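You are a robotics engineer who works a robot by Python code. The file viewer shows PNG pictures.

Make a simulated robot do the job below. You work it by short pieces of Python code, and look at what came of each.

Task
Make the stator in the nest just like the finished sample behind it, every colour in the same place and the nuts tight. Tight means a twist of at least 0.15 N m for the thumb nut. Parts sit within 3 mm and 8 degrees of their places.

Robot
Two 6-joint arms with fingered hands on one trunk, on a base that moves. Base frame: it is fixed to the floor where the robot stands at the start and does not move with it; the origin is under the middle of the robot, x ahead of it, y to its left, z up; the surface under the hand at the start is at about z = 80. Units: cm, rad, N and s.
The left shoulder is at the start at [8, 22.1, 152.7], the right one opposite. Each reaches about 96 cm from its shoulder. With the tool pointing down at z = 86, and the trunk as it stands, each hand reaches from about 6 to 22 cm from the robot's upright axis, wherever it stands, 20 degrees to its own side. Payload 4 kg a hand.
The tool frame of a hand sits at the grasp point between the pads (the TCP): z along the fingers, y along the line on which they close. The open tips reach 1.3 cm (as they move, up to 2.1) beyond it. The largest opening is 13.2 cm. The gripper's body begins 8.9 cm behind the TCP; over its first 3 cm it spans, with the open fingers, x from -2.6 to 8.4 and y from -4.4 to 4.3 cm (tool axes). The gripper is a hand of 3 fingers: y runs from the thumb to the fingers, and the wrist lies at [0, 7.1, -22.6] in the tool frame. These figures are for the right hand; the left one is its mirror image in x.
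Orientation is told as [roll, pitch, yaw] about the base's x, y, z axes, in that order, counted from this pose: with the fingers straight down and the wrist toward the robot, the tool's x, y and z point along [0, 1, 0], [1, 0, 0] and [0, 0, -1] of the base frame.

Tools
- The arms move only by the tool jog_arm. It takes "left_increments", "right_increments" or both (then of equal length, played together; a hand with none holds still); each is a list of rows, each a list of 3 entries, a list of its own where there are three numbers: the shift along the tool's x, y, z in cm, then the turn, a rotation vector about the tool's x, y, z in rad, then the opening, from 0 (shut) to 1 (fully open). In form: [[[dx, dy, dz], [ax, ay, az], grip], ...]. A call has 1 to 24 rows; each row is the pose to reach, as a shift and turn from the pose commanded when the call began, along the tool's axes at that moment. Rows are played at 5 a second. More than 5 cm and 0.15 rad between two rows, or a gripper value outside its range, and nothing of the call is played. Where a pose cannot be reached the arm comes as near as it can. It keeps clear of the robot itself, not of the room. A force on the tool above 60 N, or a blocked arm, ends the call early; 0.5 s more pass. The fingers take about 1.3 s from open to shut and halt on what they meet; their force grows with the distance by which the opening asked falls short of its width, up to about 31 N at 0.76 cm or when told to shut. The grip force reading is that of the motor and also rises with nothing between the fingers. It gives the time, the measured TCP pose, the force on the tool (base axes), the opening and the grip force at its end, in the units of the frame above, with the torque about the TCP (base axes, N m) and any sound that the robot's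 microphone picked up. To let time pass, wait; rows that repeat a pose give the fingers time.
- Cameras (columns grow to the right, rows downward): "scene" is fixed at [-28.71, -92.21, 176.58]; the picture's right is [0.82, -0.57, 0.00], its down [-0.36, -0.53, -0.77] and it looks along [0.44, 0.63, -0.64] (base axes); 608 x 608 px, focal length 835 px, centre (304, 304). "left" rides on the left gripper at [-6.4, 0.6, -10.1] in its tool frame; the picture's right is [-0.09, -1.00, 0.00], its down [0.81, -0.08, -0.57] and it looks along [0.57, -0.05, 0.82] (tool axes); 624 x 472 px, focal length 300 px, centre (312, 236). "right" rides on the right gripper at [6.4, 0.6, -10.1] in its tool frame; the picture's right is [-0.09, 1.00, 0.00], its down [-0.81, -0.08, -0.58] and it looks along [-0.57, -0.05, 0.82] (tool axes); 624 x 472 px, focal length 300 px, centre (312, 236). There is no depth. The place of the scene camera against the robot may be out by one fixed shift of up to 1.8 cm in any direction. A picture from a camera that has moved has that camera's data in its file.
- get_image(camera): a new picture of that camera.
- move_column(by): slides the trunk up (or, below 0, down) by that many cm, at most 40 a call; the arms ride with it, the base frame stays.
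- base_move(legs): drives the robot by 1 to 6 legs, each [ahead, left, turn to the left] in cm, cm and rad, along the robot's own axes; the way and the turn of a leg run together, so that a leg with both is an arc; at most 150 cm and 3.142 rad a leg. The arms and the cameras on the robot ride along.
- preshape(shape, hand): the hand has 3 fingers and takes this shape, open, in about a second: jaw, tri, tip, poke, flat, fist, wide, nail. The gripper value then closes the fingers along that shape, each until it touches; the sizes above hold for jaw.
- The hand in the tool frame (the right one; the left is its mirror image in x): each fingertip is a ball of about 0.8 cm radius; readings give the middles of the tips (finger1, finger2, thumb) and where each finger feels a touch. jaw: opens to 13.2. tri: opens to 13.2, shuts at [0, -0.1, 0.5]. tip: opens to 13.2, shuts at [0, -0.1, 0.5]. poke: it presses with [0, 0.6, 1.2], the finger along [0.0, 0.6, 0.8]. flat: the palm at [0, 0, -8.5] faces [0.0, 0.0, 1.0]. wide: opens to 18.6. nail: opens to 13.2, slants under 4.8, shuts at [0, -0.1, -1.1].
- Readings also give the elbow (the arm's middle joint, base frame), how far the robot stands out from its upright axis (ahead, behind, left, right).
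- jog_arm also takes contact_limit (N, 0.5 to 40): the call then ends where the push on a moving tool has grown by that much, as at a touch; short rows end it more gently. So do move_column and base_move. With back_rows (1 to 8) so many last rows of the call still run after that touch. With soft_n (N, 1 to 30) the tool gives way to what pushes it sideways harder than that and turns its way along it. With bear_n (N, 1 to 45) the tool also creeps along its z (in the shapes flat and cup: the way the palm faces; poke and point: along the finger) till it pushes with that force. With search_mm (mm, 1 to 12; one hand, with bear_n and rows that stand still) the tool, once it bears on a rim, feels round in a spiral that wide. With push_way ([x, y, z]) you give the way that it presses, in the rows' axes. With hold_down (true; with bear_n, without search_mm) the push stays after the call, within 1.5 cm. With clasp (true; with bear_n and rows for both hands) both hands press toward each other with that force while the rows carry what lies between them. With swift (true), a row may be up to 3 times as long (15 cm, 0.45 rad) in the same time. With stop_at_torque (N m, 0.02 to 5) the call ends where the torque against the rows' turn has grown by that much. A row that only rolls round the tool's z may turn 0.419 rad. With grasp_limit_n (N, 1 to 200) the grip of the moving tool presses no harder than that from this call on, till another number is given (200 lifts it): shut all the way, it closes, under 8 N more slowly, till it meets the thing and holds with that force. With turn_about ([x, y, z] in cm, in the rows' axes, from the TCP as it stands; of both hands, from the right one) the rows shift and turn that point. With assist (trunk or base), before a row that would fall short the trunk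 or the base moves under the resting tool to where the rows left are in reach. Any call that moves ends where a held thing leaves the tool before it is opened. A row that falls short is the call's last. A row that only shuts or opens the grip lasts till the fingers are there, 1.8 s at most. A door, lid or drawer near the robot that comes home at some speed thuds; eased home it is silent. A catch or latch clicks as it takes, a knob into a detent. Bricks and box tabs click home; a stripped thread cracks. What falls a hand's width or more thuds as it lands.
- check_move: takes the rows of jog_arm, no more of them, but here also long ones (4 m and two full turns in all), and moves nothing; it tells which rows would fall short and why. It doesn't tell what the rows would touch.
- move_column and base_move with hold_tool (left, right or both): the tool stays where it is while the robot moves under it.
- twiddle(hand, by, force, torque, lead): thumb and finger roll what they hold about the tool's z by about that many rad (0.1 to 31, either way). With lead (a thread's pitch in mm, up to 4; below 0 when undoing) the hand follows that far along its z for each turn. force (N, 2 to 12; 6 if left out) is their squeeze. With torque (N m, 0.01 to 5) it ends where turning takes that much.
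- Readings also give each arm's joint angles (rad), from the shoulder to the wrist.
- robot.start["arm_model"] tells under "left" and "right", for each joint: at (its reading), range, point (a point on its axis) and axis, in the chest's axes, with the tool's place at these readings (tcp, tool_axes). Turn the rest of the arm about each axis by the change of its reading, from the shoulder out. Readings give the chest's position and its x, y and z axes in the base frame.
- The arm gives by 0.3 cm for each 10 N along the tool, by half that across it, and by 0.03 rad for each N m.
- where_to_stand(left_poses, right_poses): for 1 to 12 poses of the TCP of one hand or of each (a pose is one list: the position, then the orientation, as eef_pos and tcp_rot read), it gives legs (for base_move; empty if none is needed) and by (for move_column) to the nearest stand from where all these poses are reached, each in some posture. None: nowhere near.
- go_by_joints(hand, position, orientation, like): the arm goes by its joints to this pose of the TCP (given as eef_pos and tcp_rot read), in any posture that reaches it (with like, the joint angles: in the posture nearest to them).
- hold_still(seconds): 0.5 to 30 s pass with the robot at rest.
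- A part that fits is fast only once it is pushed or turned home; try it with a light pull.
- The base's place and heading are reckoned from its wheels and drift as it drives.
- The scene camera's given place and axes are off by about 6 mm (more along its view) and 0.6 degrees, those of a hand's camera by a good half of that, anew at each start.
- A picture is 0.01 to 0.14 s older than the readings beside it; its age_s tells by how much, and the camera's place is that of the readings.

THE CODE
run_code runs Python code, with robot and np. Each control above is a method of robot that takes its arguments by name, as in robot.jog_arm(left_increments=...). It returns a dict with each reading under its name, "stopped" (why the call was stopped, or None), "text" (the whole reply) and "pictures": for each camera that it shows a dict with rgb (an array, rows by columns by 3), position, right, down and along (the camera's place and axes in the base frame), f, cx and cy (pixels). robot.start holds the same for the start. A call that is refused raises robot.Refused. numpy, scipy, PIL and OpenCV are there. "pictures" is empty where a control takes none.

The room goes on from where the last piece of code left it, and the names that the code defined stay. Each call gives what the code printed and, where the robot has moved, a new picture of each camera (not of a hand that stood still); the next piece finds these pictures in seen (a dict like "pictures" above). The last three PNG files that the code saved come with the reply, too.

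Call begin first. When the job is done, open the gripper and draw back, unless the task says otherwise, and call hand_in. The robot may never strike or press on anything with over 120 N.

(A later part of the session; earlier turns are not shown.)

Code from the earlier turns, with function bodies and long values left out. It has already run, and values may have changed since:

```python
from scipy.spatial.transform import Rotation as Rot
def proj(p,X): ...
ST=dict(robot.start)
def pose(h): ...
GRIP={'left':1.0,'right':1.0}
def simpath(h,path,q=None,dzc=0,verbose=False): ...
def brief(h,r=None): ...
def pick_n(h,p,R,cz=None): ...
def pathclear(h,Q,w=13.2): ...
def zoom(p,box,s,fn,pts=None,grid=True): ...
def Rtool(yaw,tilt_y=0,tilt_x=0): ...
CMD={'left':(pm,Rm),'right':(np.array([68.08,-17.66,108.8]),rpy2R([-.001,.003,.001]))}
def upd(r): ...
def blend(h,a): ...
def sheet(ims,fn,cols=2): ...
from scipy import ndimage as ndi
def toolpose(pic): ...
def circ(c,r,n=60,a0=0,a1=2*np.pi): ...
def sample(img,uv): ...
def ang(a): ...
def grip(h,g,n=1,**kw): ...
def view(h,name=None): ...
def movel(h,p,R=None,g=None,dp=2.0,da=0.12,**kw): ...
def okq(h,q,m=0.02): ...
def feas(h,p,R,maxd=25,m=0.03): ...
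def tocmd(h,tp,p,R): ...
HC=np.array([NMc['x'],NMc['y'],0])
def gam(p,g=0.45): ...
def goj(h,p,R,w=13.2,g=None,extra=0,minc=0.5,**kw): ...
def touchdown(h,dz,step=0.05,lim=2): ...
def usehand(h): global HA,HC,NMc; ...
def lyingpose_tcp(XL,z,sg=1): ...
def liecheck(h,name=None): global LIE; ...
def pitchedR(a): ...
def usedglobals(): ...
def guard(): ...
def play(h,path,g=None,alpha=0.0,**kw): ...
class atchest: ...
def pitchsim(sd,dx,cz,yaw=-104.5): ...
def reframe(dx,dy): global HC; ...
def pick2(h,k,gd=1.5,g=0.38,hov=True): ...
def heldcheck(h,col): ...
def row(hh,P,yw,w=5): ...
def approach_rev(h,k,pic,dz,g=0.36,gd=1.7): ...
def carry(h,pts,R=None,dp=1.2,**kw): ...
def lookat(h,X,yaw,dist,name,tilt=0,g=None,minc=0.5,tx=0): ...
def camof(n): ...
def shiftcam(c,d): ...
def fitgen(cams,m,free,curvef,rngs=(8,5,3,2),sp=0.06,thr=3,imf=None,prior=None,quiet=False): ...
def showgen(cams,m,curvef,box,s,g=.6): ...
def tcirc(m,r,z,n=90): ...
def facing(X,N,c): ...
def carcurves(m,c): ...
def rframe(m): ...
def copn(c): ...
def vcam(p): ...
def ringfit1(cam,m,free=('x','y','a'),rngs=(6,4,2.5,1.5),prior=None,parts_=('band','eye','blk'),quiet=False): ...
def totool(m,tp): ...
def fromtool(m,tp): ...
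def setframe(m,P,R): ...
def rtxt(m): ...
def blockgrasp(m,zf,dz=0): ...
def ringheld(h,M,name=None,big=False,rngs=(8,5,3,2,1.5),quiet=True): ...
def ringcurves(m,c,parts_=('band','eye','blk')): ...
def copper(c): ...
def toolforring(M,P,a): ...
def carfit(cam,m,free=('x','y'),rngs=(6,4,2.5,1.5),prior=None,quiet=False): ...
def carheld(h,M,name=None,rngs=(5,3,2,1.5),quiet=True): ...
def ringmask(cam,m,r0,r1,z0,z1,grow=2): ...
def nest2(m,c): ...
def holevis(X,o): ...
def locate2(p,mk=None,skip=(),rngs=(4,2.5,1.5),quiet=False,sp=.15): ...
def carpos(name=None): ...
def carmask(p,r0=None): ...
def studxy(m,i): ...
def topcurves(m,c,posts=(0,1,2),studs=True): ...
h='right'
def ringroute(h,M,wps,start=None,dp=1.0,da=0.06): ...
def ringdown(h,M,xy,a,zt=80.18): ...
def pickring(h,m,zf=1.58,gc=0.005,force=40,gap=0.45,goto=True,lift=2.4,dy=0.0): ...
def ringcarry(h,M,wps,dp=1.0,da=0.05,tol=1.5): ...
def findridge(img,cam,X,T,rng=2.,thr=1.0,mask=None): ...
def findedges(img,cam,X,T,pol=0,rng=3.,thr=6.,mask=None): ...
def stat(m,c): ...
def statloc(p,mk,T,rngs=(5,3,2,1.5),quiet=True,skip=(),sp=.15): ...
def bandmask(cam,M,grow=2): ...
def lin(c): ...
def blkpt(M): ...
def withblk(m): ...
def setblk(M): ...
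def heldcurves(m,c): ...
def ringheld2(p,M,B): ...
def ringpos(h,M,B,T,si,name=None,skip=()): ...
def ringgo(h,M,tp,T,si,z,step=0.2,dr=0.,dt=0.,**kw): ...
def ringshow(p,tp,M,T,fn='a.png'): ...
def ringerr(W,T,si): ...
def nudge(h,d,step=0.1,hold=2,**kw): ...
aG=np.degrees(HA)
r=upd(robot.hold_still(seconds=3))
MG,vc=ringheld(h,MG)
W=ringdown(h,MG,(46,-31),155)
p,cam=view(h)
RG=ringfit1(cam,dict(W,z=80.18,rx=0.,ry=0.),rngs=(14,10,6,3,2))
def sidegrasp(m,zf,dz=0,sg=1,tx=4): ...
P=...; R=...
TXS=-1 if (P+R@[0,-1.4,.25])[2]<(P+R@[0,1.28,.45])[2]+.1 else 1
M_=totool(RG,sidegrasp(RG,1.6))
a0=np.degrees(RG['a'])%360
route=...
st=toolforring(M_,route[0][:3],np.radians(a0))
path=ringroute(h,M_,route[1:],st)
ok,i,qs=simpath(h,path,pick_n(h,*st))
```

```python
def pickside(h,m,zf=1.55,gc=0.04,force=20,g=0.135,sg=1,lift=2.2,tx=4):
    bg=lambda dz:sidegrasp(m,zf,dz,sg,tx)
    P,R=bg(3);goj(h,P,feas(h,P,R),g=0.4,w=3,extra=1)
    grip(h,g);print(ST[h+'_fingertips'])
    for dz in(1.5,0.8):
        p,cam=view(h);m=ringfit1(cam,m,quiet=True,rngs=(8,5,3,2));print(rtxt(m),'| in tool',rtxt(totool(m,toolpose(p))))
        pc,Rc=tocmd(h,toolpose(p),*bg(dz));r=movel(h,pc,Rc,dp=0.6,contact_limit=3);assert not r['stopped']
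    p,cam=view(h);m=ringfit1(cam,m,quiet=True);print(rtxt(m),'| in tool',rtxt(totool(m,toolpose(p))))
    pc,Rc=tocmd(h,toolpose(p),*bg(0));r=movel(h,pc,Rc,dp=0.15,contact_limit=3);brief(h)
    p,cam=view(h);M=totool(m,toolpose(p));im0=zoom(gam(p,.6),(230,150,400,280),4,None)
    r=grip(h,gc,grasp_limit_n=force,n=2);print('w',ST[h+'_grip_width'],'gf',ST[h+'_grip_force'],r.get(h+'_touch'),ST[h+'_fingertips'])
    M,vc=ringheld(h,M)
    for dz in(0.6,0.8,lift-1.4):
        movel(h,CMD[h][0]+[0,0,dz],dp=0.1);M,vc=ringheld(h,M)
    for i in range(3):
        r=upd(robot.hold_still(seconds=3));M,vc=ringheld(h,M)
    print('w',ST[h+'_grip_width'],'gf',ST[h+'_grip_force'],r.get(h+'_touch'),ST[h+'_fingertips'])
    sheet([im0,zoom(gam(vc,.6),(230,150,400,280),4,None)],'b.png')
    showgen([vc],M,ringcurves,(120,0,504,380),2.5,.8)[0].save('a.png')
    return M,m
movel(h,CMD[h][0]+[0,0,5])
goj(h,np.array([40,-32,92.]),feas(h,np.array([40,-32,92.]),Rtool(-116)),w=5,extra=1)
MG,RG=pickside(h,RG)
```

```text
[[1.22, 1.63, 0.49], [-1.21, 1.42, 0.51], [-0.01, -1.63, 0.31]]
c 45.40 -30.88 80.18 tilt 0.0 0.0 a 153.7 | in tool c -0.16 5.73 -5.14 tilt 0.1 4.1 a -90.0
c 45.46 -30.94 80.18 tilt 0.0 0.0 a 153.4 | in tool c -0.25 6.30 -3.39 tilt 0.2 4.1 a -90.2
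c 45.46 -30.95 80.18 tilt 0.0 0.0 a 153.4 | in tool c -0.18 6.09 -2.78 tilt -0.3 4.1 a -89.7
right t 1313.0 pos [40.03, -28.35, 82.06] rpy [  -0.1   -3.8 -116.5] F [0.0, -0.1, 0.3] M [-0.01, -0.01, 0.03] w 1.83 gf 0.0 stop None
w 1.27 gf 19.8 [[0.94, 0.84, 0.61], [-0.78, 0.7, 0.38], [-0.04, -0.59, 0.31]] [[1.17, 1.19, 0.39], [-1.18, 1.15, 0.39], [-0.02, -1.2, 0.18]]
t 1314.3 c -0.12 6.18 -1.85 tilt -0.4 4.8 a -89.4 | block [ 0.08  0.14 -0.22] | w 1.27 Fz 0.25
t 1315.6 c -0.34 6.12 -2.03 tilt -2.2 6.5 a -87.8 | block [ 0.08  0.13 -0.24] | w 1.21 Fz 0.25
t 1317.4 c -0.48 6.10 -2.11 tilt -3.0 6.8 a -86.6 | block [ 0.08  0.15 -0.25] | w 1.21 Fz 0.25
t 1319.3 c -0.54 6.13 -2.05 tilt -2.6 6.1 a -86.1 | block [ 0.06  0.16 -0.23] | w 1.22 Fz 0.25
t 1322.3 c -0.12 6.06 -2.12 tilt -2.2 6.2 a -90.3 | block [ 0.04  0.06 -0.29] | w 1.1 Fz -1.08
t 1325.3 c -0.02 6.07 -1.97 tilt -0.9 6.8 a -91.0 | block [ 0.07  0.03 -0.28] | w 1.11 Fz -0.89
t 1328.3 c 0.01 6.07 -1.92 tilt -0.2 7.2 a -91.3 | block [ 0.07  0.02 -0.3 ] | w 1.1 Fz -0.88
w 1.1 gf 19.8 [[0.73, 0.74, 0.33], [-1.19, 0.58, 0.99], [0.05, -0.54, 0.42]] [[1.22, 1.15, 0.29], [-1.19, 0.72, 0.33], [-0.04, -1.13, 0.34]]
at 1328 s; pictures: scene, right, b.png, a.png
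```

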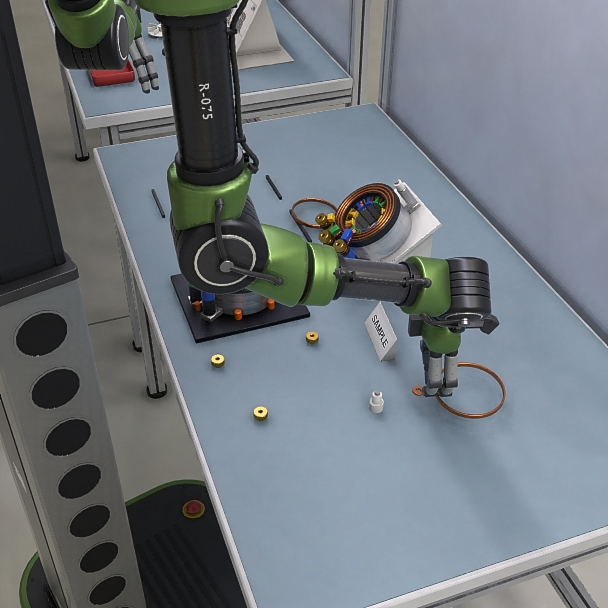

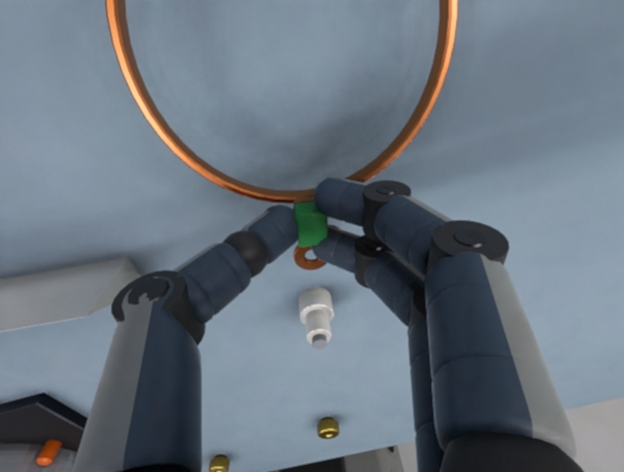

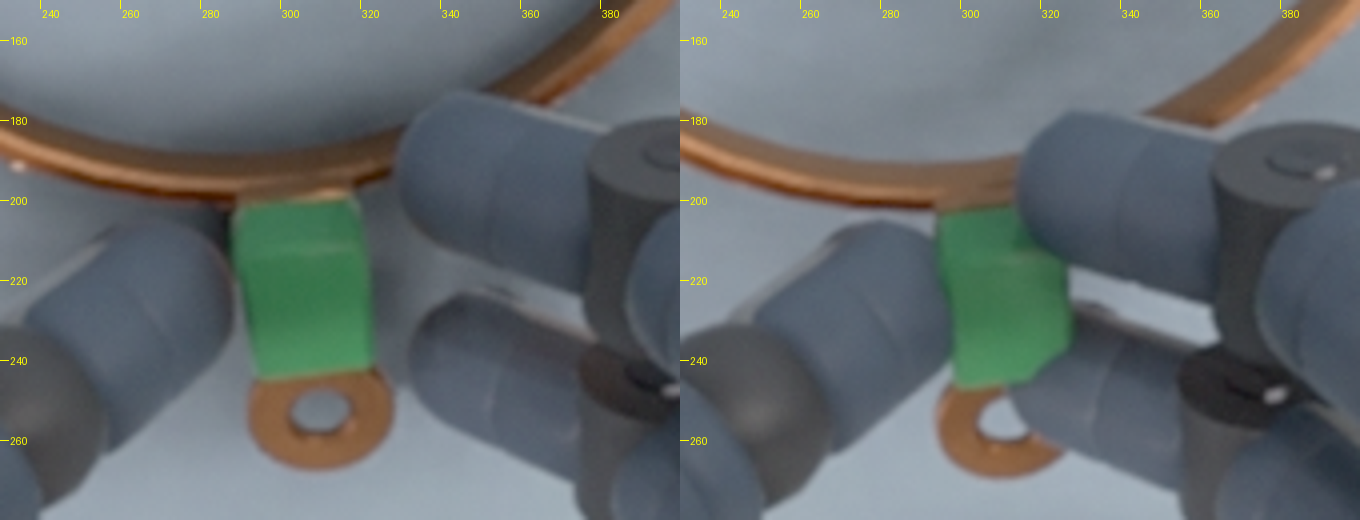

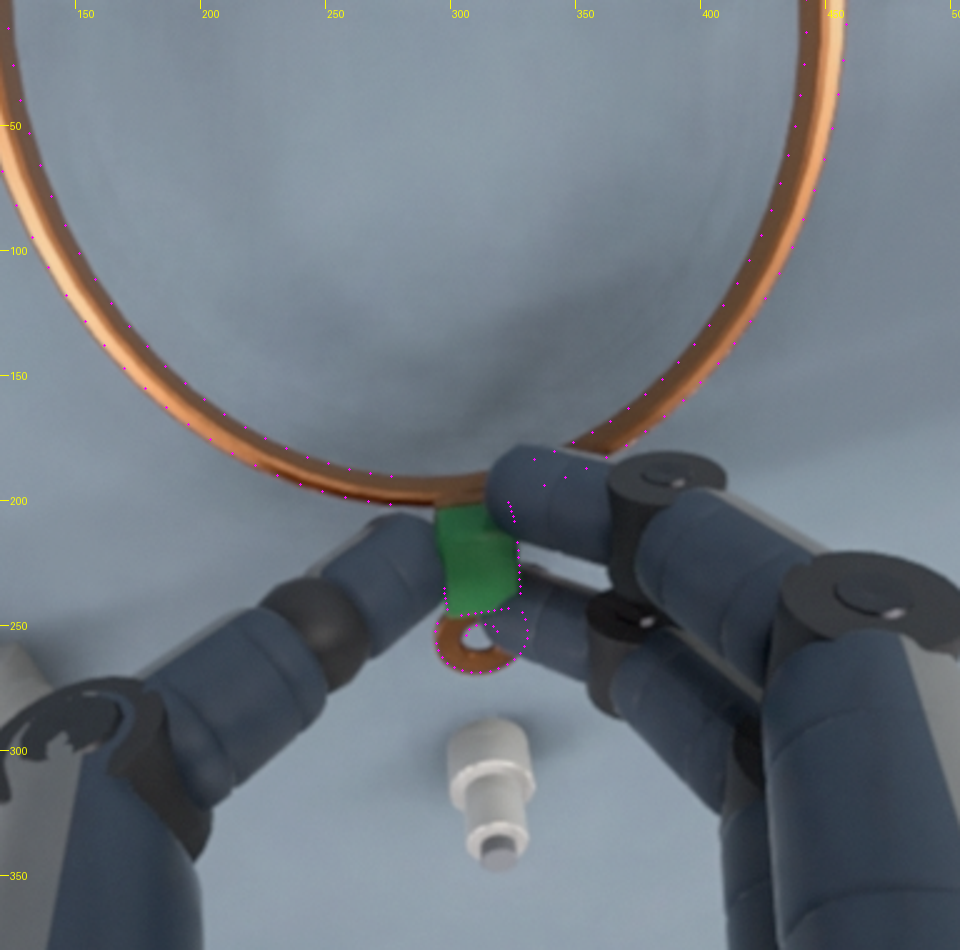

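```python
for i in range(2):
    r=upd(robot.hold_still(seconds=3));MG,vc=ringheld(h,MG);print('  ',ST[h+'_grip_force'],r.get(h+'_touch'),ST[h+'_fingertips'])
MG=ringcarry(h,MG,[(45.5,-31,82.2,153.4),(46,-34,82.2,160),(45.5,-31,82.2,160)],dp=0.8,tol=3);print(ST[h+'_grip_force'],ST[h+'_fingertips'])
r=upd(robot.hold_still(seconds=3));MG,vc=ringheld(h,MG);print('  ',ST[h+'_grip_force'],r.get(h+'_touch'),ST[h+'_fingertips'])
zoom(gam(vc,.6),(230,150,400,280),5,'a.png')
```

```text
t 1331.3 c 0.10 6.04 -1.73 tilt 2.2 13.3 a -89.8 | block [ 0.46 -0.08 -0.4 ] | w 0.87 Fz -1.02
   18.8 [[0.74, -0.06, 0.02], [-1.1, 0.91, 0.6], [0.21, -0.31, 0.5]] [[1.18, 0.14, -0.16], [-1.22, 0.96, 0.5], [-0.01, -0.7, 0.08]]
t 1334.3 c 0.22 6.52 -1.93 tilt 2.6 13.9 a -91.1 | block [ 0.46  0.39 -0.62] | w 0.48 Fz -0.38
   0.0 None [[1.14, 1.09, 0.51], [-1.22, 0.96, 0.5], [-0.06, -1.17, 0.33]]
  >> ['stopped in row 2 (right hand): the held thing left the tool; the commanded pose is now the measured one']
  stop/dev: stopped in row 2 (right hand): the held thing left the tool; the commanded pose is now the measured one [ 0.468  0.031 -0.058  8.485 -6.269 -7.449]
Traceback (most recent call last):
  File "code193", line 3, in <module>
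    MG=ringcarry(h,MG,[(45.5,-31,82.2,153.4),(46,-34,82.2,160),(45.5,-31,82.2,160)],dp=0.8,tol=3);print(ST[h+'_grip_force'],ST[h+'_fingertips'])
  File "code177", line 3, in ringcarry
    r=play(h,path+[path[-1]],alpha=0.2);assert not r['stopped']
                                               ^^^^^^^^^^^^^^^^
AssertionError
at 1335 s; pictures: scene, right
```

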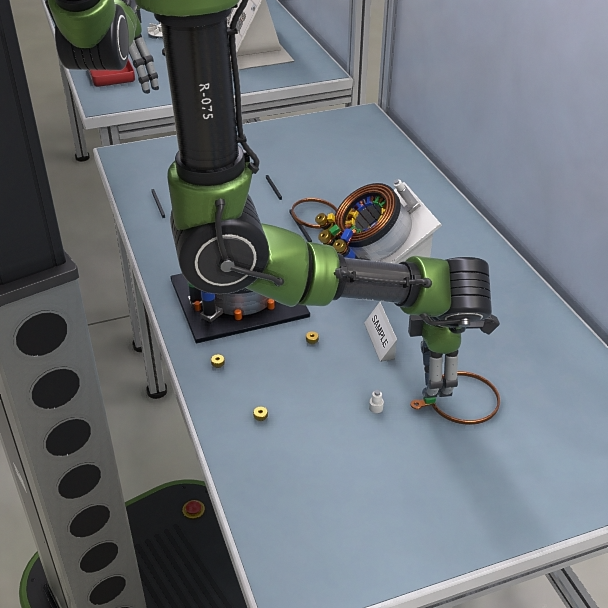

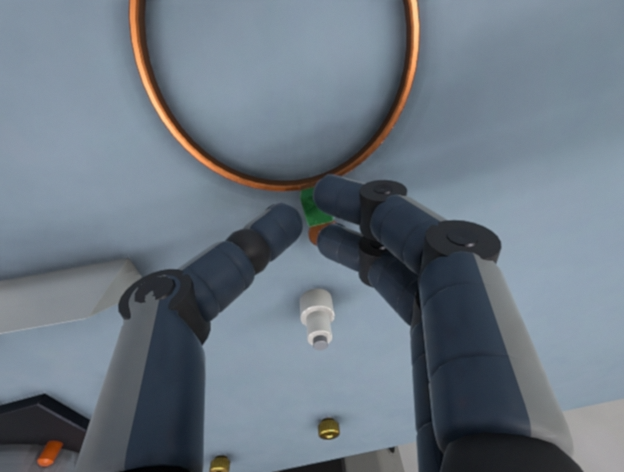

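```python
blend(h,1.0);movel(h,CMD[h][0]+[0,0,2.0]);grip(h,0.4)
p,cam=view(h);best=None
for dx,dy,da in[(0,0,0),(-.7,0,0),(0,-.7,5),(-.7,-.7,5),(.5,-.7,8)]:
    m=ringfit1(cam,dict(RG,x=RG['x']+dx,y=RG['y']+dy,a=RG['a']+np.radians(da)),rngs=(18,12,6,3,2),quiet=True);print(rtxt(m))
RG=m;showgen([cam],RG,ringcurves,(120,0,504,300),2.5,.8)[0].save('c.png')
```

```text
c 45.26 -30.41 80.18 tilt 0.0 0.0 a 161.8
c 45.26 -30.41 80.18 tilt 0.0 0.0 a 161.8
c 45.26 -30.41 80.18 tilt 0.0 0.0 a 161.8
c 45.26 -30.41 80.18 tilt 0.0 0.0 a 169.6
c 45.26 -30.41 80.18 tilt 0.0 0.0 a 174.3
at 1337 s; pictures: scene, right, c.png
```

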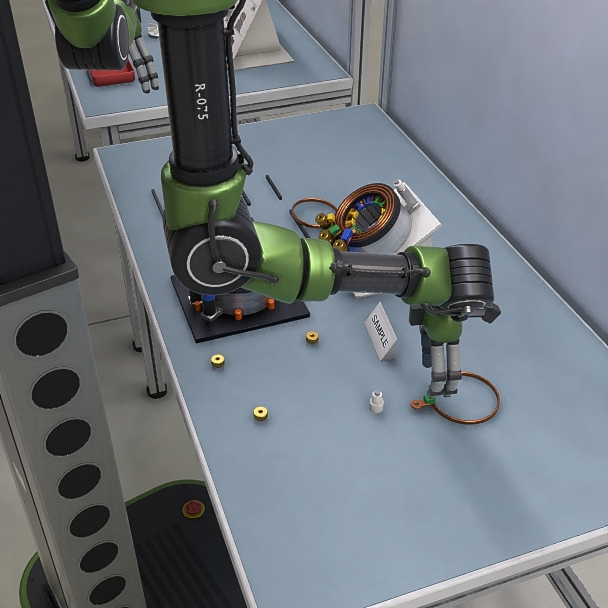

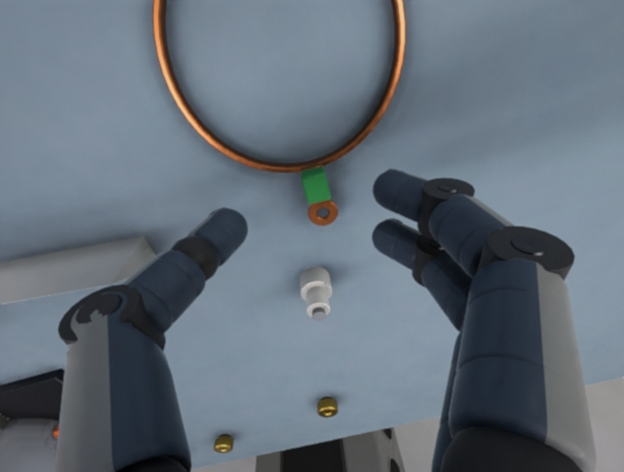

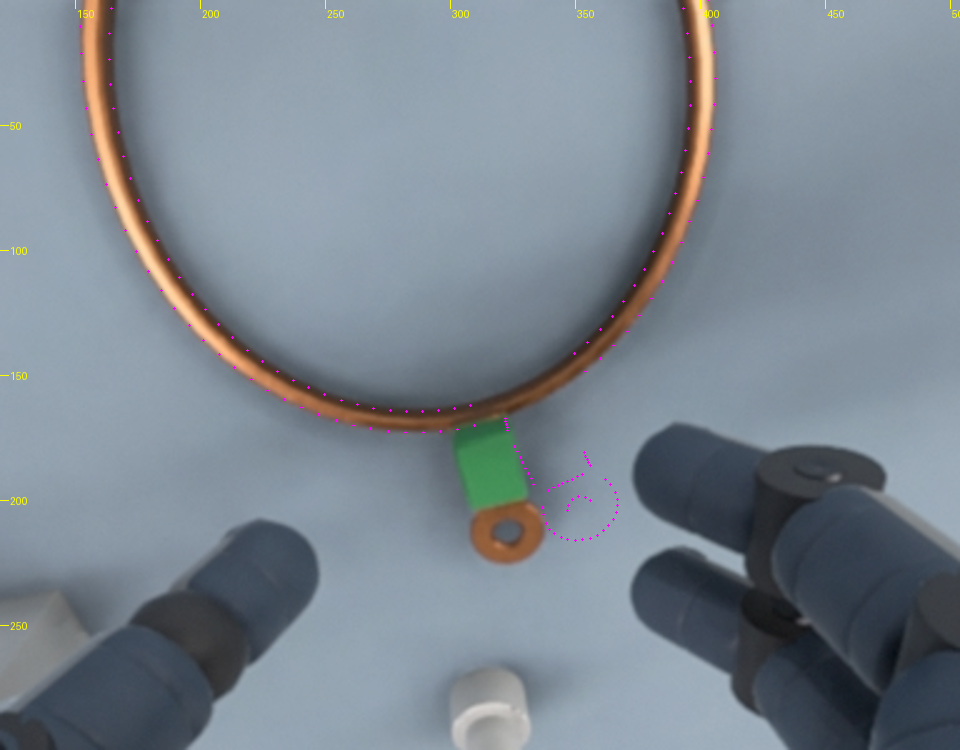

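```python
RG['a']=np.radians(161.8)
def pickblock(h,m,bg,gc,force,g,lift=1.2,nh=3,box=(120,0,504,380)):
    P,R=bg(m,3);goj(h,P,feas(h,P,R),g=0.4,w=3,extra=1)
    grip(h,g);print(ST[h+'_fingertips'])
    for dz in(1.5,0.35):
        p,cam=view(h);m=ringfit1(cam,m,quiet=True,rngs=(8,5,3,2));print(rtxt(m))
        pc,Rc=tocmd(h,toolpose(p),*bg(m,dz));r=movel(h,pc,Rc,dp=0.4,contact_limit=3);assert not r['stopped']
    for it in range(5):
        p,cam=view(h);tp=toolpose(p);m=ringfit1(cam,m,quiet=True);P,R=bg(m,0);d=P-tp[0];print('  err tool',(tp[1].T@d).round(2))
        if abs(d@tp[1][:,0])<0.035 and abs(d@tp[1][:,1])<0.12 and abs(d[2])<0.07: break
        r=nudge(h,d*[.7,.7,1 if it==0 else .7],contact_limit=3)
        if r['stopped']: break
    brief(h);p,cam=view(h);M=totool(m,toolpose(p));im0=zoom(gam(p,.6),(230,150,400,280),4,None)
    r=grip(h,gc,grasp_limit_n=force,n=2);print('w',ST[h+'_grip_width'],'gf',ST[h+'_grip_force'],r.get(h+'_touch'),ST[h+'_fingertips'])
    M,vc=ringheld(h,M)
    for dz in(0.5,lift-.5):
        movel(h,CMD[h][0]+[0,0,dz],dp=0.1);M,vc=ringheld(h,M)
    for i in range(nh):
        r=upd(robot.hold_still(seconds=3));M,vc=ringheld(h,M);print('    gf',ST[h+'_grip_force'],r.get(h+'_touch'),ST[h+'_fingertips'])
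    sheet([im0,zoom(gam(vc,.6),(230,150,400,280),4,None)],'b.png')
    showgen([vc],M,ringcurves,box,2.5,.8)[0].save('a.png')
    return M,m
MG,RG=pickblock(h,RG,lambda m,dz:sidegrasp(m,1.52,dz,1,3),gc=0.06,force=12,g=0.135,nh=4)
```

```text
[[1.2, 1.52, 0.47], [-1.23, 1.61, 0.55], [-0.05, -1.73, 0.41]]
c 45.26 -30.35 80.18 tilt 0.0 0.0 a 161.6
c 45.26 -30.28 80.18 tilt 0.0 0.0 a 161.7
  err tool [-0.08  0.09  0.3 ]
  err tool [0.13 0.05 0.04]
  err tool [0.12 0.02 0.01]
  err tool [-0.02 -0.    0.08]
  err tool [-0.04 -0.01  0.01]
right t 1346.2 pos [39.54, -28.45, 82.16] rpy [   0.    -3.1 -108.3] F [-2.2, 0.3, 4.7] M [-0.09, 0.02, -0.01] w 1.79 gf 0.1 stop None
w 0.98 gf 9.1 [[0.42, 0.46, 0.23], [-1.0, 0.68, 0.55], [-0.28, -0.43, 0.21]] [[1.21, 0.75, 0.31], [-1.18, 1.26, 0.57], [0.02, -1.05, 0.22]]
t 1347.7 c -0.29 5.94 -1.93 tilt -1.7 0.2 a -91.6 | block [-0.46 -0.07 -0.16] | w 0.98 Fz 2.88
t 1349.3 c -0.35 5.94 -1.95 tilt -1.7 -1.8 a -92.1 | block [-0.62 -0.06 -0.19] | w 0.81 Fz 2.88
t 1351.6 c -0.38 5.96 -1.97 tilt -2.3 -2.7 a -92.2 | block [-0.69 -0.03 -0.14] | w 0.91 Fz 2.88
t 1354.6 c -0.38 6.03 -2.06 tilt -2.9 -2.7 a -92.2 | block [-0.7   0.07 -0.16] | w 0.71 Fz -0.55
    gf 0.8 [None, [-0.92, 0.67, 0.51], [-0.35, -0.57, 0.45]] [[1.18, 1.24, 0.48], [-1.19, 1.19, 0.53], [0.04, -1.31, 0.55]]
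t 1357.6 c -0.39 6.12 -2.16 tilt -3.9 -1.5 a -92.2 | block [-0.66  0.19 -0.16] | w 0.64 Fz -0.63
    gf 0.7 [None, [-0.92, 0.58, 0.55], [-0.22, -0.47, 0.49]] [[1.18, 1.24, 0.48], [-1.24, 1.3, 0.57], [0.04, -1.31, 0.55]]
t 1360.6 c -0.50 6.01 -2.13 tilt -6.8 -1.5 a -92.6 | block [-0.83  0.19  0.18] | w 0.84 Fz -0.2
    gf 0.1 None [[1.18, 1.24, 0.48], [-1.23, 1.2, 0.47], [-0.02, -1.27, 0.38]]
t 1363.6 c -0.50 6.05 -2.12 tilt -7.4 -3.1 a -92.0 | block [-0.82  0.24  0.23] | w 0.84 Fz -0.01
    gf 0.0 None [[1.18, 1.24, 0.48], [-1.23, 1.2, 0.47], [-0.02, -1.27, 0.38]]
at 1364 s; pictures: scene, right, b.png, a.png
```

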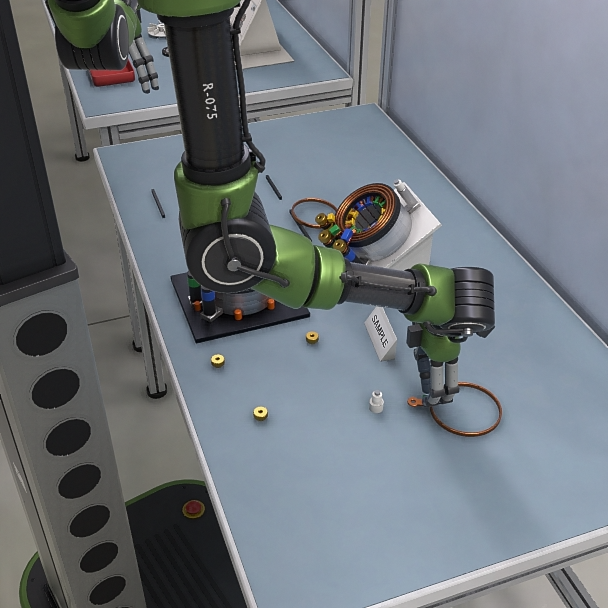

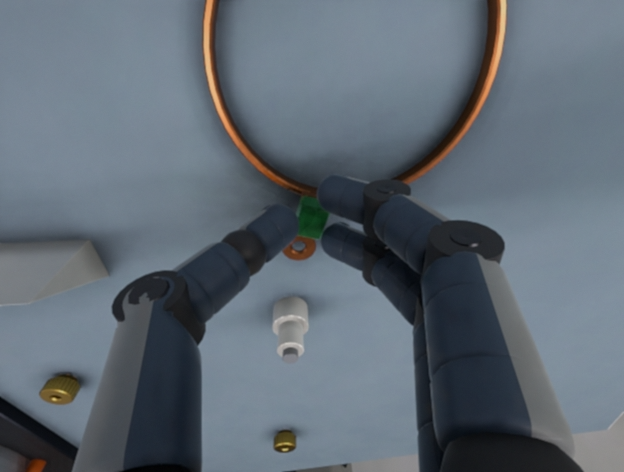

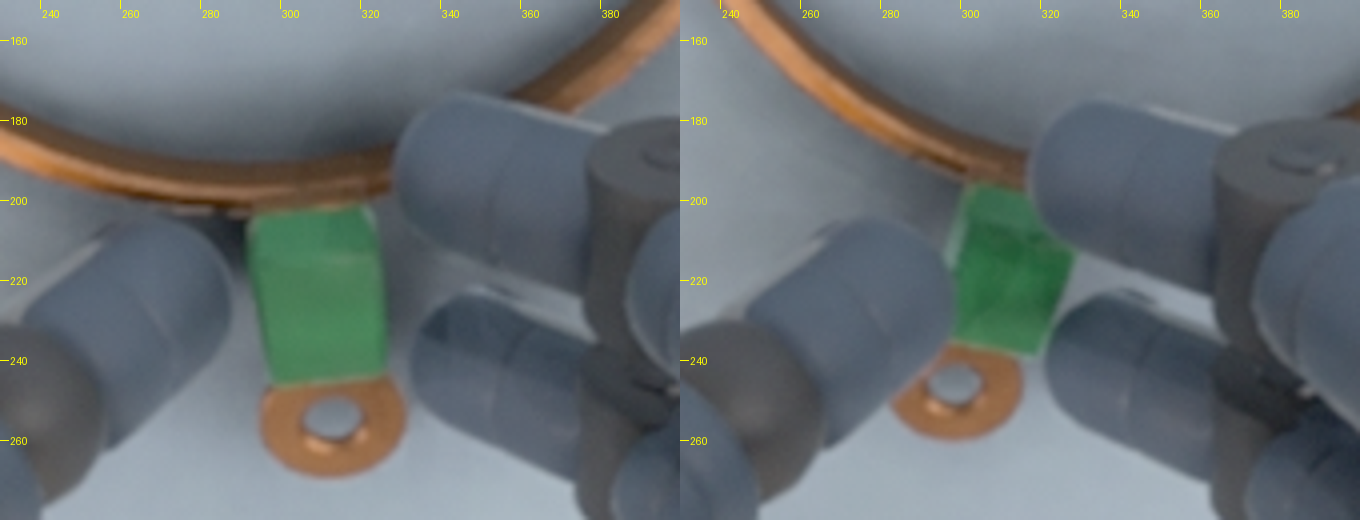

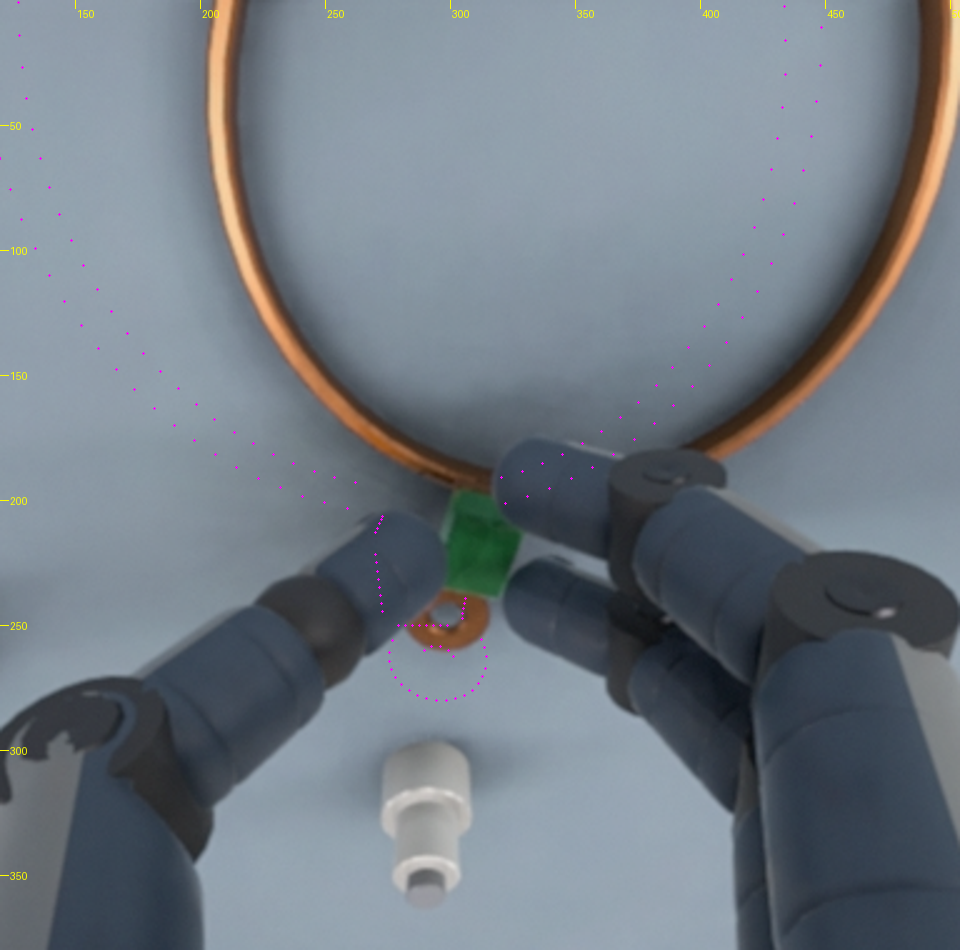

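```python
blend(h,0.5);movel(h,CMD[h][0]+[0,0,4.0]);grip(h,0.87)
def findring(h,m,das=(0,)):
    p,cam=view(h);cop=lin(cam);best=None
    m=fitgen([cam],m,['x','y'],lambda m,c:ringcurves(m,c,('band',)),rngs=(25,15,8,4,2),imf=copn,sp=1e-3,quiet=True)[0]
    P,R=rframe(m);sc=[]
    A=np.radians(np.arange(0,360,1.))
    for a in A:
        X=circ(P+ang(a)*m['xe']+[0,0,m['hl']],.62,12)[0];sc.append(np.mean(sample(cop,proj(cam,X))>15))
    sc=ndi.gaussian_filter1d(np.array(sc),1.5,mode='wrap');m['a']=A[np.argmax(sc)]
    m=ringfit1(cam,m,rngs=(5,3,2,1.5),quiet=True);print(rtxt(m),'eye score',sc.max().round(2));return m,p,cam
RG,p,cam=findring(h,dict(RG,x=44.6,y=-32.2))
showgen([cam],RG,ringcurves,(120,0,504,300),2.5,.8)[0].save('c.png')
T_=[]
for i in range(6):
    grip(h,0.87 if i%2 else 0.83);T_.append(ST[h+'_fingertips'])
T_=np.array(T_);print(T_[::2].mean(0),T_[1::2].mean(0))
```

```text
>> ['stopped in row 2 (right hand): the held thing left the tool; the commanded pose is now the measured one']
  stop/dev: stopped in row 2 (right hand): the held thing left the tool; the commanded pose is now the measured one [-0.094 -0.001 -3.986  0.014  0.15   0.084]
c 43.71 -32.31 80.18 tilt 0.0 0.0 a 140.6 eye score 0.92
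[[ 1.187  6.177  0.527]
 [-1.153  6.133  0.513]
 [ 0.01  -6.253  0.463]] [[ 1.223  6.477  0.497]
 [-1.19   6.567  0.477]
 [-0.027 -6.62   0.437]]
at 1370 s; pictures: scene, right, c.png
```

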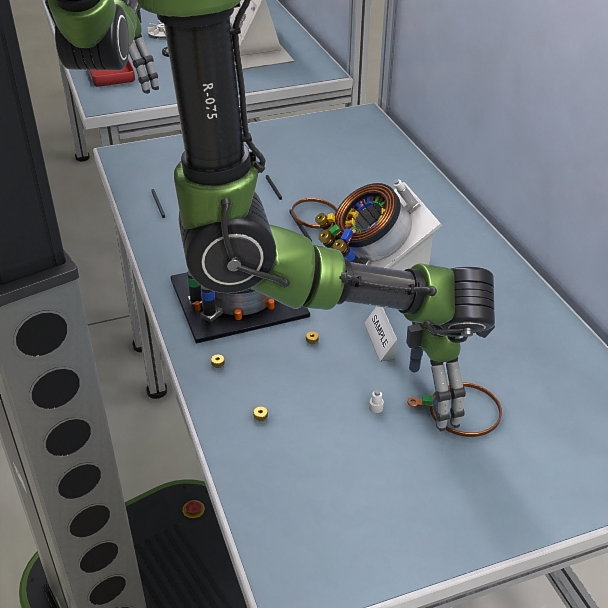

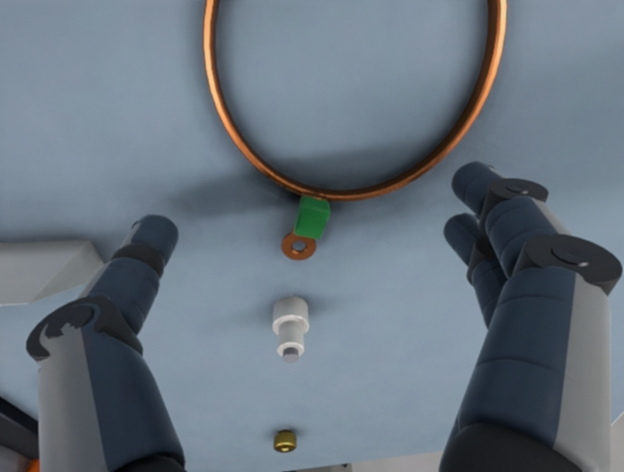

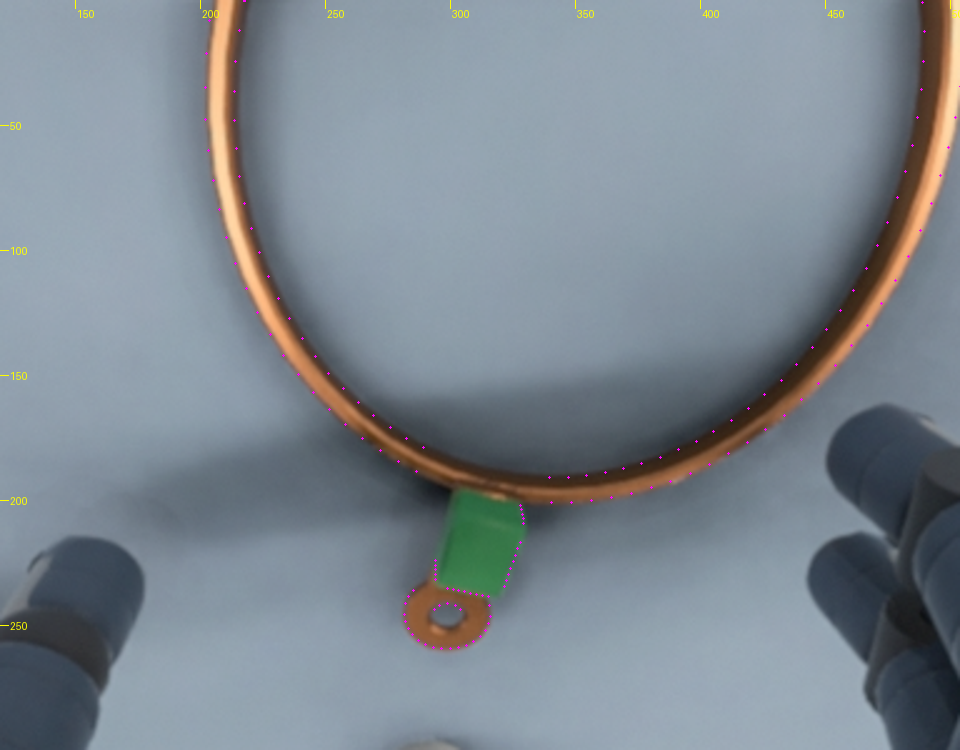

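```python
import inspect
print(h, GRIP, pose(h))
```

```text
right {'left': 1.0, 'right': 0.87} (array([ 39.43, -28.51,  83.25]), array([[ 0.951, -0.31 , -0.016],
       [-0.31 , -0.949, -0.049],
       [-0.   ,  0.052, -0.999]]))
at 1370 s; pictures: none, as the robot has not moved
```

```python
r=movel(h,CMD[h][0]+[0,0,4],dp=1.0);brief(h)
```

```text
right t 1371.7 pos [39.19, -28.38, 87.36] rpy [   0.    -2.9 -108.2] F [-0.1, -0.2, 0.0] M [0.05, -0.03, 0.0] w 11.51 gf 0.2 stop None
at 1372 s; pictures: scene, right
```

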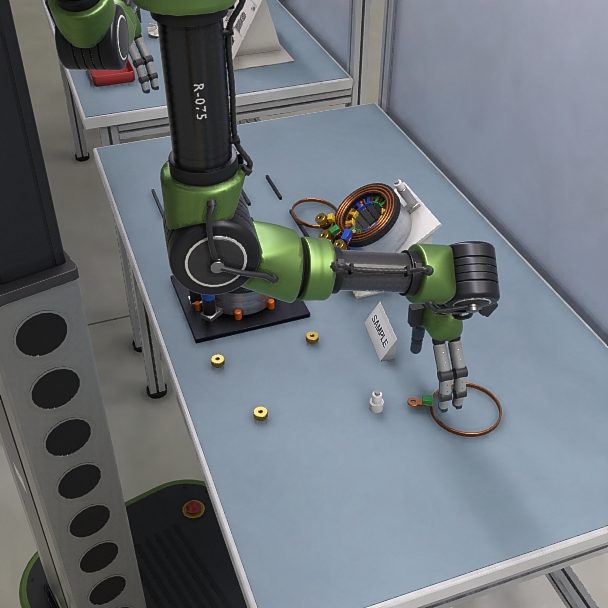

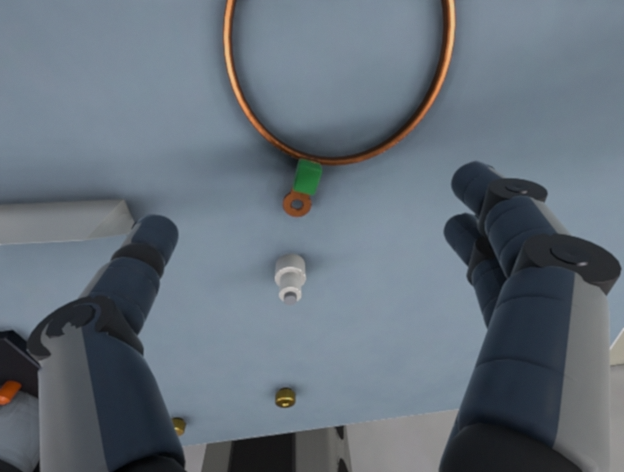

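```python
def diagrasp(m,z,sg=1):
    P,R=rframe(m);T=Rtool(np.degrees(m['a'])+90*sg)
    return np.r_[P[:2],z]-T[:,1]*0.057+T[:,1]*0.05,T
P,R=diagrasp(RG,84.5);print(P,okq(h,pick_n(h,P,R)),pick_n(h,P,R))
r=movel(h,P+[0,0,1.5],R,g=0.92,dp=1.0,da=0.08);r=movel(h,P,R,dp=1.0,alpha=0.3);brief(h);print(ST[h+'_fingertips'])
p,cam=view(h);RG=ringfit1(cam,RG,quiet=True,rngs=(8,5,3,2));print(rtxt(RG),'| in tool',rtxt(totool(RG,toolpose(p))))
showgen([cam],RG,ringcurves,(100,0,540,400),2,.8)[0].save('a.png')
```

```text
[ 43.714 -32.302  84.5  ] True [ 0.45  -0.003  1.259  0.741 -1.185  1.539]
right t 1374.5 pos [43.84, -32.21, 84.43] rpy [   0.3    0.1 -129.4] F [0.0, -0.1, -0.4] M [-0.02, 0.05, 0.0] w 12.23 gf 0.0 stop None
[[1.17, 6.97, 0.53], [-1.2, 6.86, 0.53], [0.01, -6.94, 0.44]]
c 43.60 -32.32 80.18 tilt 0.0 0.0 a 140.4 | in tool c 0.22 -0.10 -4.30 tilt -0.2 -0.1 a -90.2
at 1375 s; pictures: scene, right, a.png
```

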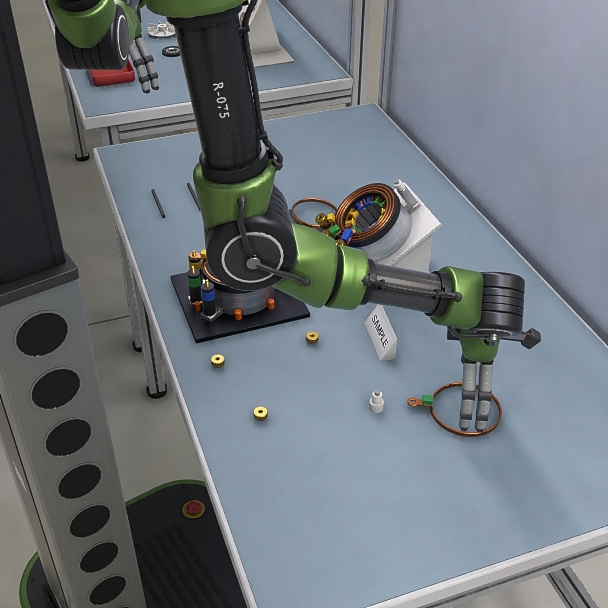

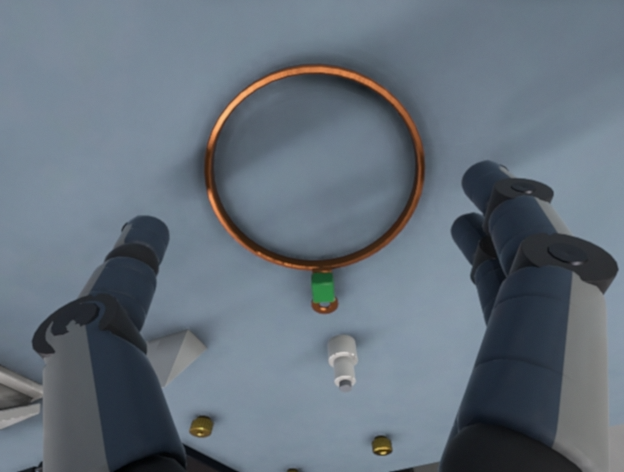

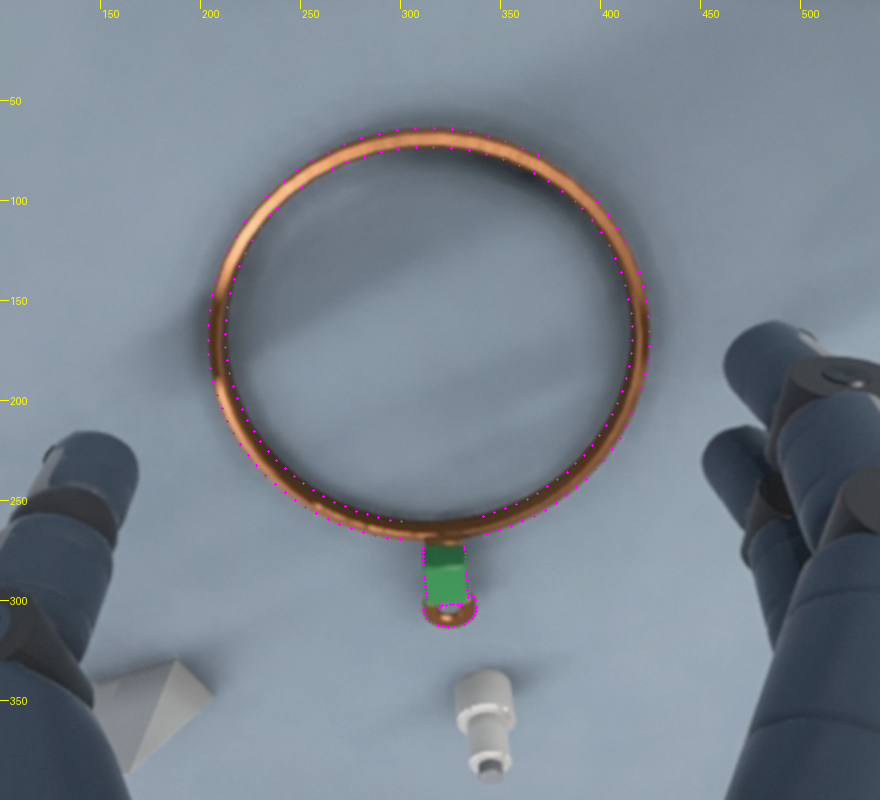

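```python
def diagrasp(m,z,sg=1):
    P,R=rframe(m);T=Rtool(np.degrees(m['a'])+90*sg,0,-0.4)
    return np.r_[P[:2],z]-T[:,1]*0.03,T
for z in (82.6,81.7):
    p,cam=view(h);RG=ringfit1(cam,RG,quiet=True,rngs=(8,5,3,2));print(rtxt(RG),'| in tool',rtxt(totool(RG,toolpose(p))))
    pc,Rc=tocmd(h,toolpose(p),*diagrasp(RG,z));r=movel(h,pc,Rc,dp=0.5,contact_limit=3);assert not r['stopped']
grip(h,0.86)
p,cam=view(h);RG=ringfit1(cam,RG,quiet=True,rngs=(8,5,3,2));print(rtxt(RG),'| in tool',rtxt(totool(RG,toolpose(p))))
r=touchdown(h,0.7,step=0.05,lim=2)
p,cam=view(h);RG=ringfit1(cam,RG,quiet=True,rngs=(8,5,3,2));print(rtxt(RG),'| in tool',rtxt(totool(RG,toolpose(p))))
zoom(gam(p,.7),(100,60,540,400),2,'a.png')
```

```text
c 43.60 -32.32 80.18 tilt 0.0 0.0 a 140.3 | in tool c 0.22 -0.10 -4.30 tilt -0.2 -0.1 a -90.3
c 43.70 -32.29 80.18 tilt 0.0 0.0 a 140.2 | in tool c -0.14 0.10 -2.45 tilt 0.2 0.6 a -90.0
c 43.70 -32.37 80.18 tilt 0.0 0.0 a 140.2 | in tool c 0.06 0.03 -1.53 tilt -0.2 0.1 a -90.0
  >> ["stopped in row 12 (right hand): the force on the tool changed by as much as was asked; the commanded pose now lies on the row's line, as far along as the tool got"]
  stop/dev: stopped in row 12 (right hand): the force on the tool changed by as much as was asked; the commanded pose now lies on the row's line, as far along as the tool got [-0.033 -0.09   0.321  0.119 -0.2   -0.191]
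tcp [ 43.69 -32.4   81.29] F [0.0, 0.9, -0.5] tips z [np.float64(80.77), np.float64(80.83), np.float64(80.84)] touch None [] tips [[1.21, 6.55, 0.53], [-1.14, 6.49, 0.46], [-0.01, -6.62, 0.44]]
c 43.60 -32.34 80.18 tilt 0.0 0.0 a 140.2 | in tool c 0.10 -0.10 -1.17 tilt -0.2 0.1 a -89.9
at 1381 s; pictures: scene, right, a.png
```

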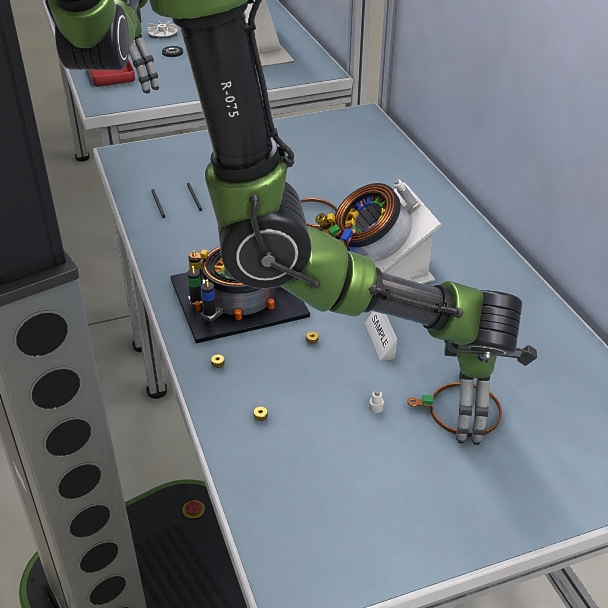

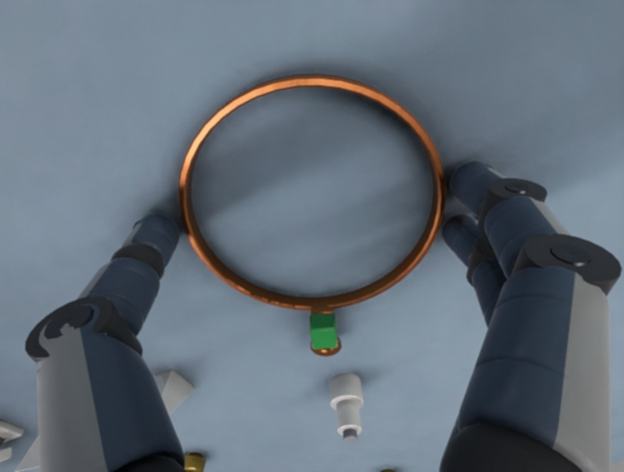

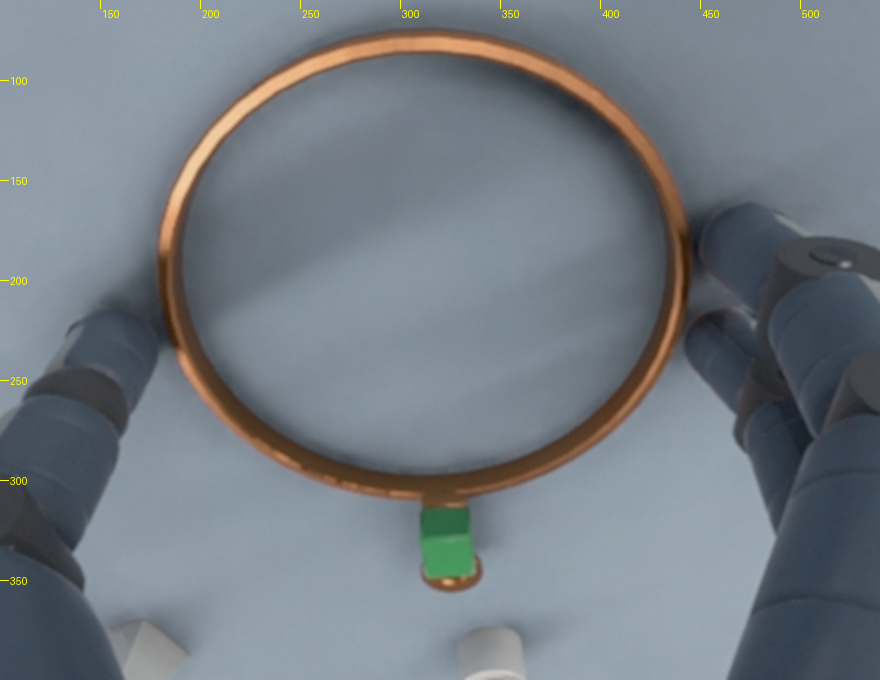

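```python
M=totool(RG,toolpose(p))
r=grip(h,0.86,n=4,bear_n=4);brief(h);print(ST[h+'_fingertips'],r.get(h+'_touch'))
r=grip(h,0.77,n=4,grasp_limit_n=8,bear_n=4);brief(h);print(ST[h+'_fingertips'],r.get(h+'_touch'));blend(h,1.0)
M,vc=ringheld(h,M)
for dz in(0.4,0.6):
    movel(h,CMD[h][0]+[0,0,dz],dp=0.1);M,vc=ringheld(h,M)
for i in range(4):
    r=upd(robot.hold_still(seconds=3));M,vc=ringheld(h,M)
print('w',ST[h+'_grip_width'],'gf',ST[h+'_grip_force'],r.get(h+'_touch'),ST[h+'_fingertips'],pose(h)[0])
showgen([vc],M,ringcurves,(100,60,540,400),2,.8)[0].save('a.png')
```

```text
right t 1382.0 pos [43.84, -32.35, 81.19] rpy [   0.3   -0.2 -129.8] F [-0.5, 1.3, 3.1] M [-0.06, 0.04, -0.03] w 11.33 gf 0.0 stop None
[[1.21, 6.55, 0.53], [-1.14, 6.49, 0.46], [-0.01, -6.62, 0.44]] [[1.09, 7.0, 1.26], None, [0.06, -6.53, 1.18]]
right t 1383.1 pos [43.79, -32.46, 81.32] rpy [   0.3   -0.2 -129.8] F [-1.8, 1.3, 5.3] M [-0.14, 0.09, 0.0] w 10.37 gf 8.2 stop None
[[1.22, 6.12, 0.51], [-1.18, 6.05, 0.5], [-0.02, -6.08, 0.35]] [[1.05, 6.18, 1.03], [-0.96, 5.55, 0.62], [-0.11, -5.72, 0.74]]
t 1383.1 c 0.04 -0.19 -1.21 tilt -0.5 0.4 a -89.9 | block [ 0.06 -6.23  0.45] | w 10.37 Fz 4.12
t 1384.4 c 0.03 -0.18 -1.19 tilt 0.1 0.4 a -89.9 | block [ 0.05 -6.24  0.39] | w 10.35 Fz 4.12
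  >> ['stopped in row 6 (right hand): the held thing left the tool; the commanded pose is now the measured one']
  stop/dev: stopped in row 6 (right hand): the held thing left the tool; the commanded pose is now the measured one [-0.15   0.05  -0.25  -0.11   0.316 -0.116]
t 1386.3 c 0.34 -0.24 -1.96 tilt -0.2 0.6 a -89.5 | block [ 0.41 -6.29 -0.34] | w 10.39 Fz 4.12
t 1389.3 c 0.35 -0.25 -1.99 tilt -0.4 0.5 a -89.5 | block [ 0.42 -6.3  -0.35] | w 10.37 Fz 0.35
t 1392.3 c 0.35 -0.25 -1.99 tilt -0.4 0.4 a -89.5 | block [ 0.42 -6.3  -0.35] | w 10.37 Fz 0.36
t 1395.3 c 0.35 -0.25 -1.99 tilt -0.4 0.5 a -89.5 | block [ 0.42 -6.3  -0.34] | w 10.37 Fz 0.2
t 1398.3 c 0.35 -0.25 -1.99 tilt -0.4 0.5 a -89.5 | block [ 0.42 -6.3  -0.35] | w 10.37 Fz 0.17
w 10.37 gf 0.1 None [[1.21, 5.83, 0.55], [-1.26, 5.9, 0.53], [0.03, -6.05, 0.42]] [ 43.65 -32.41  82.08]
at 1398 s; pictures: scene, right, a.png
```

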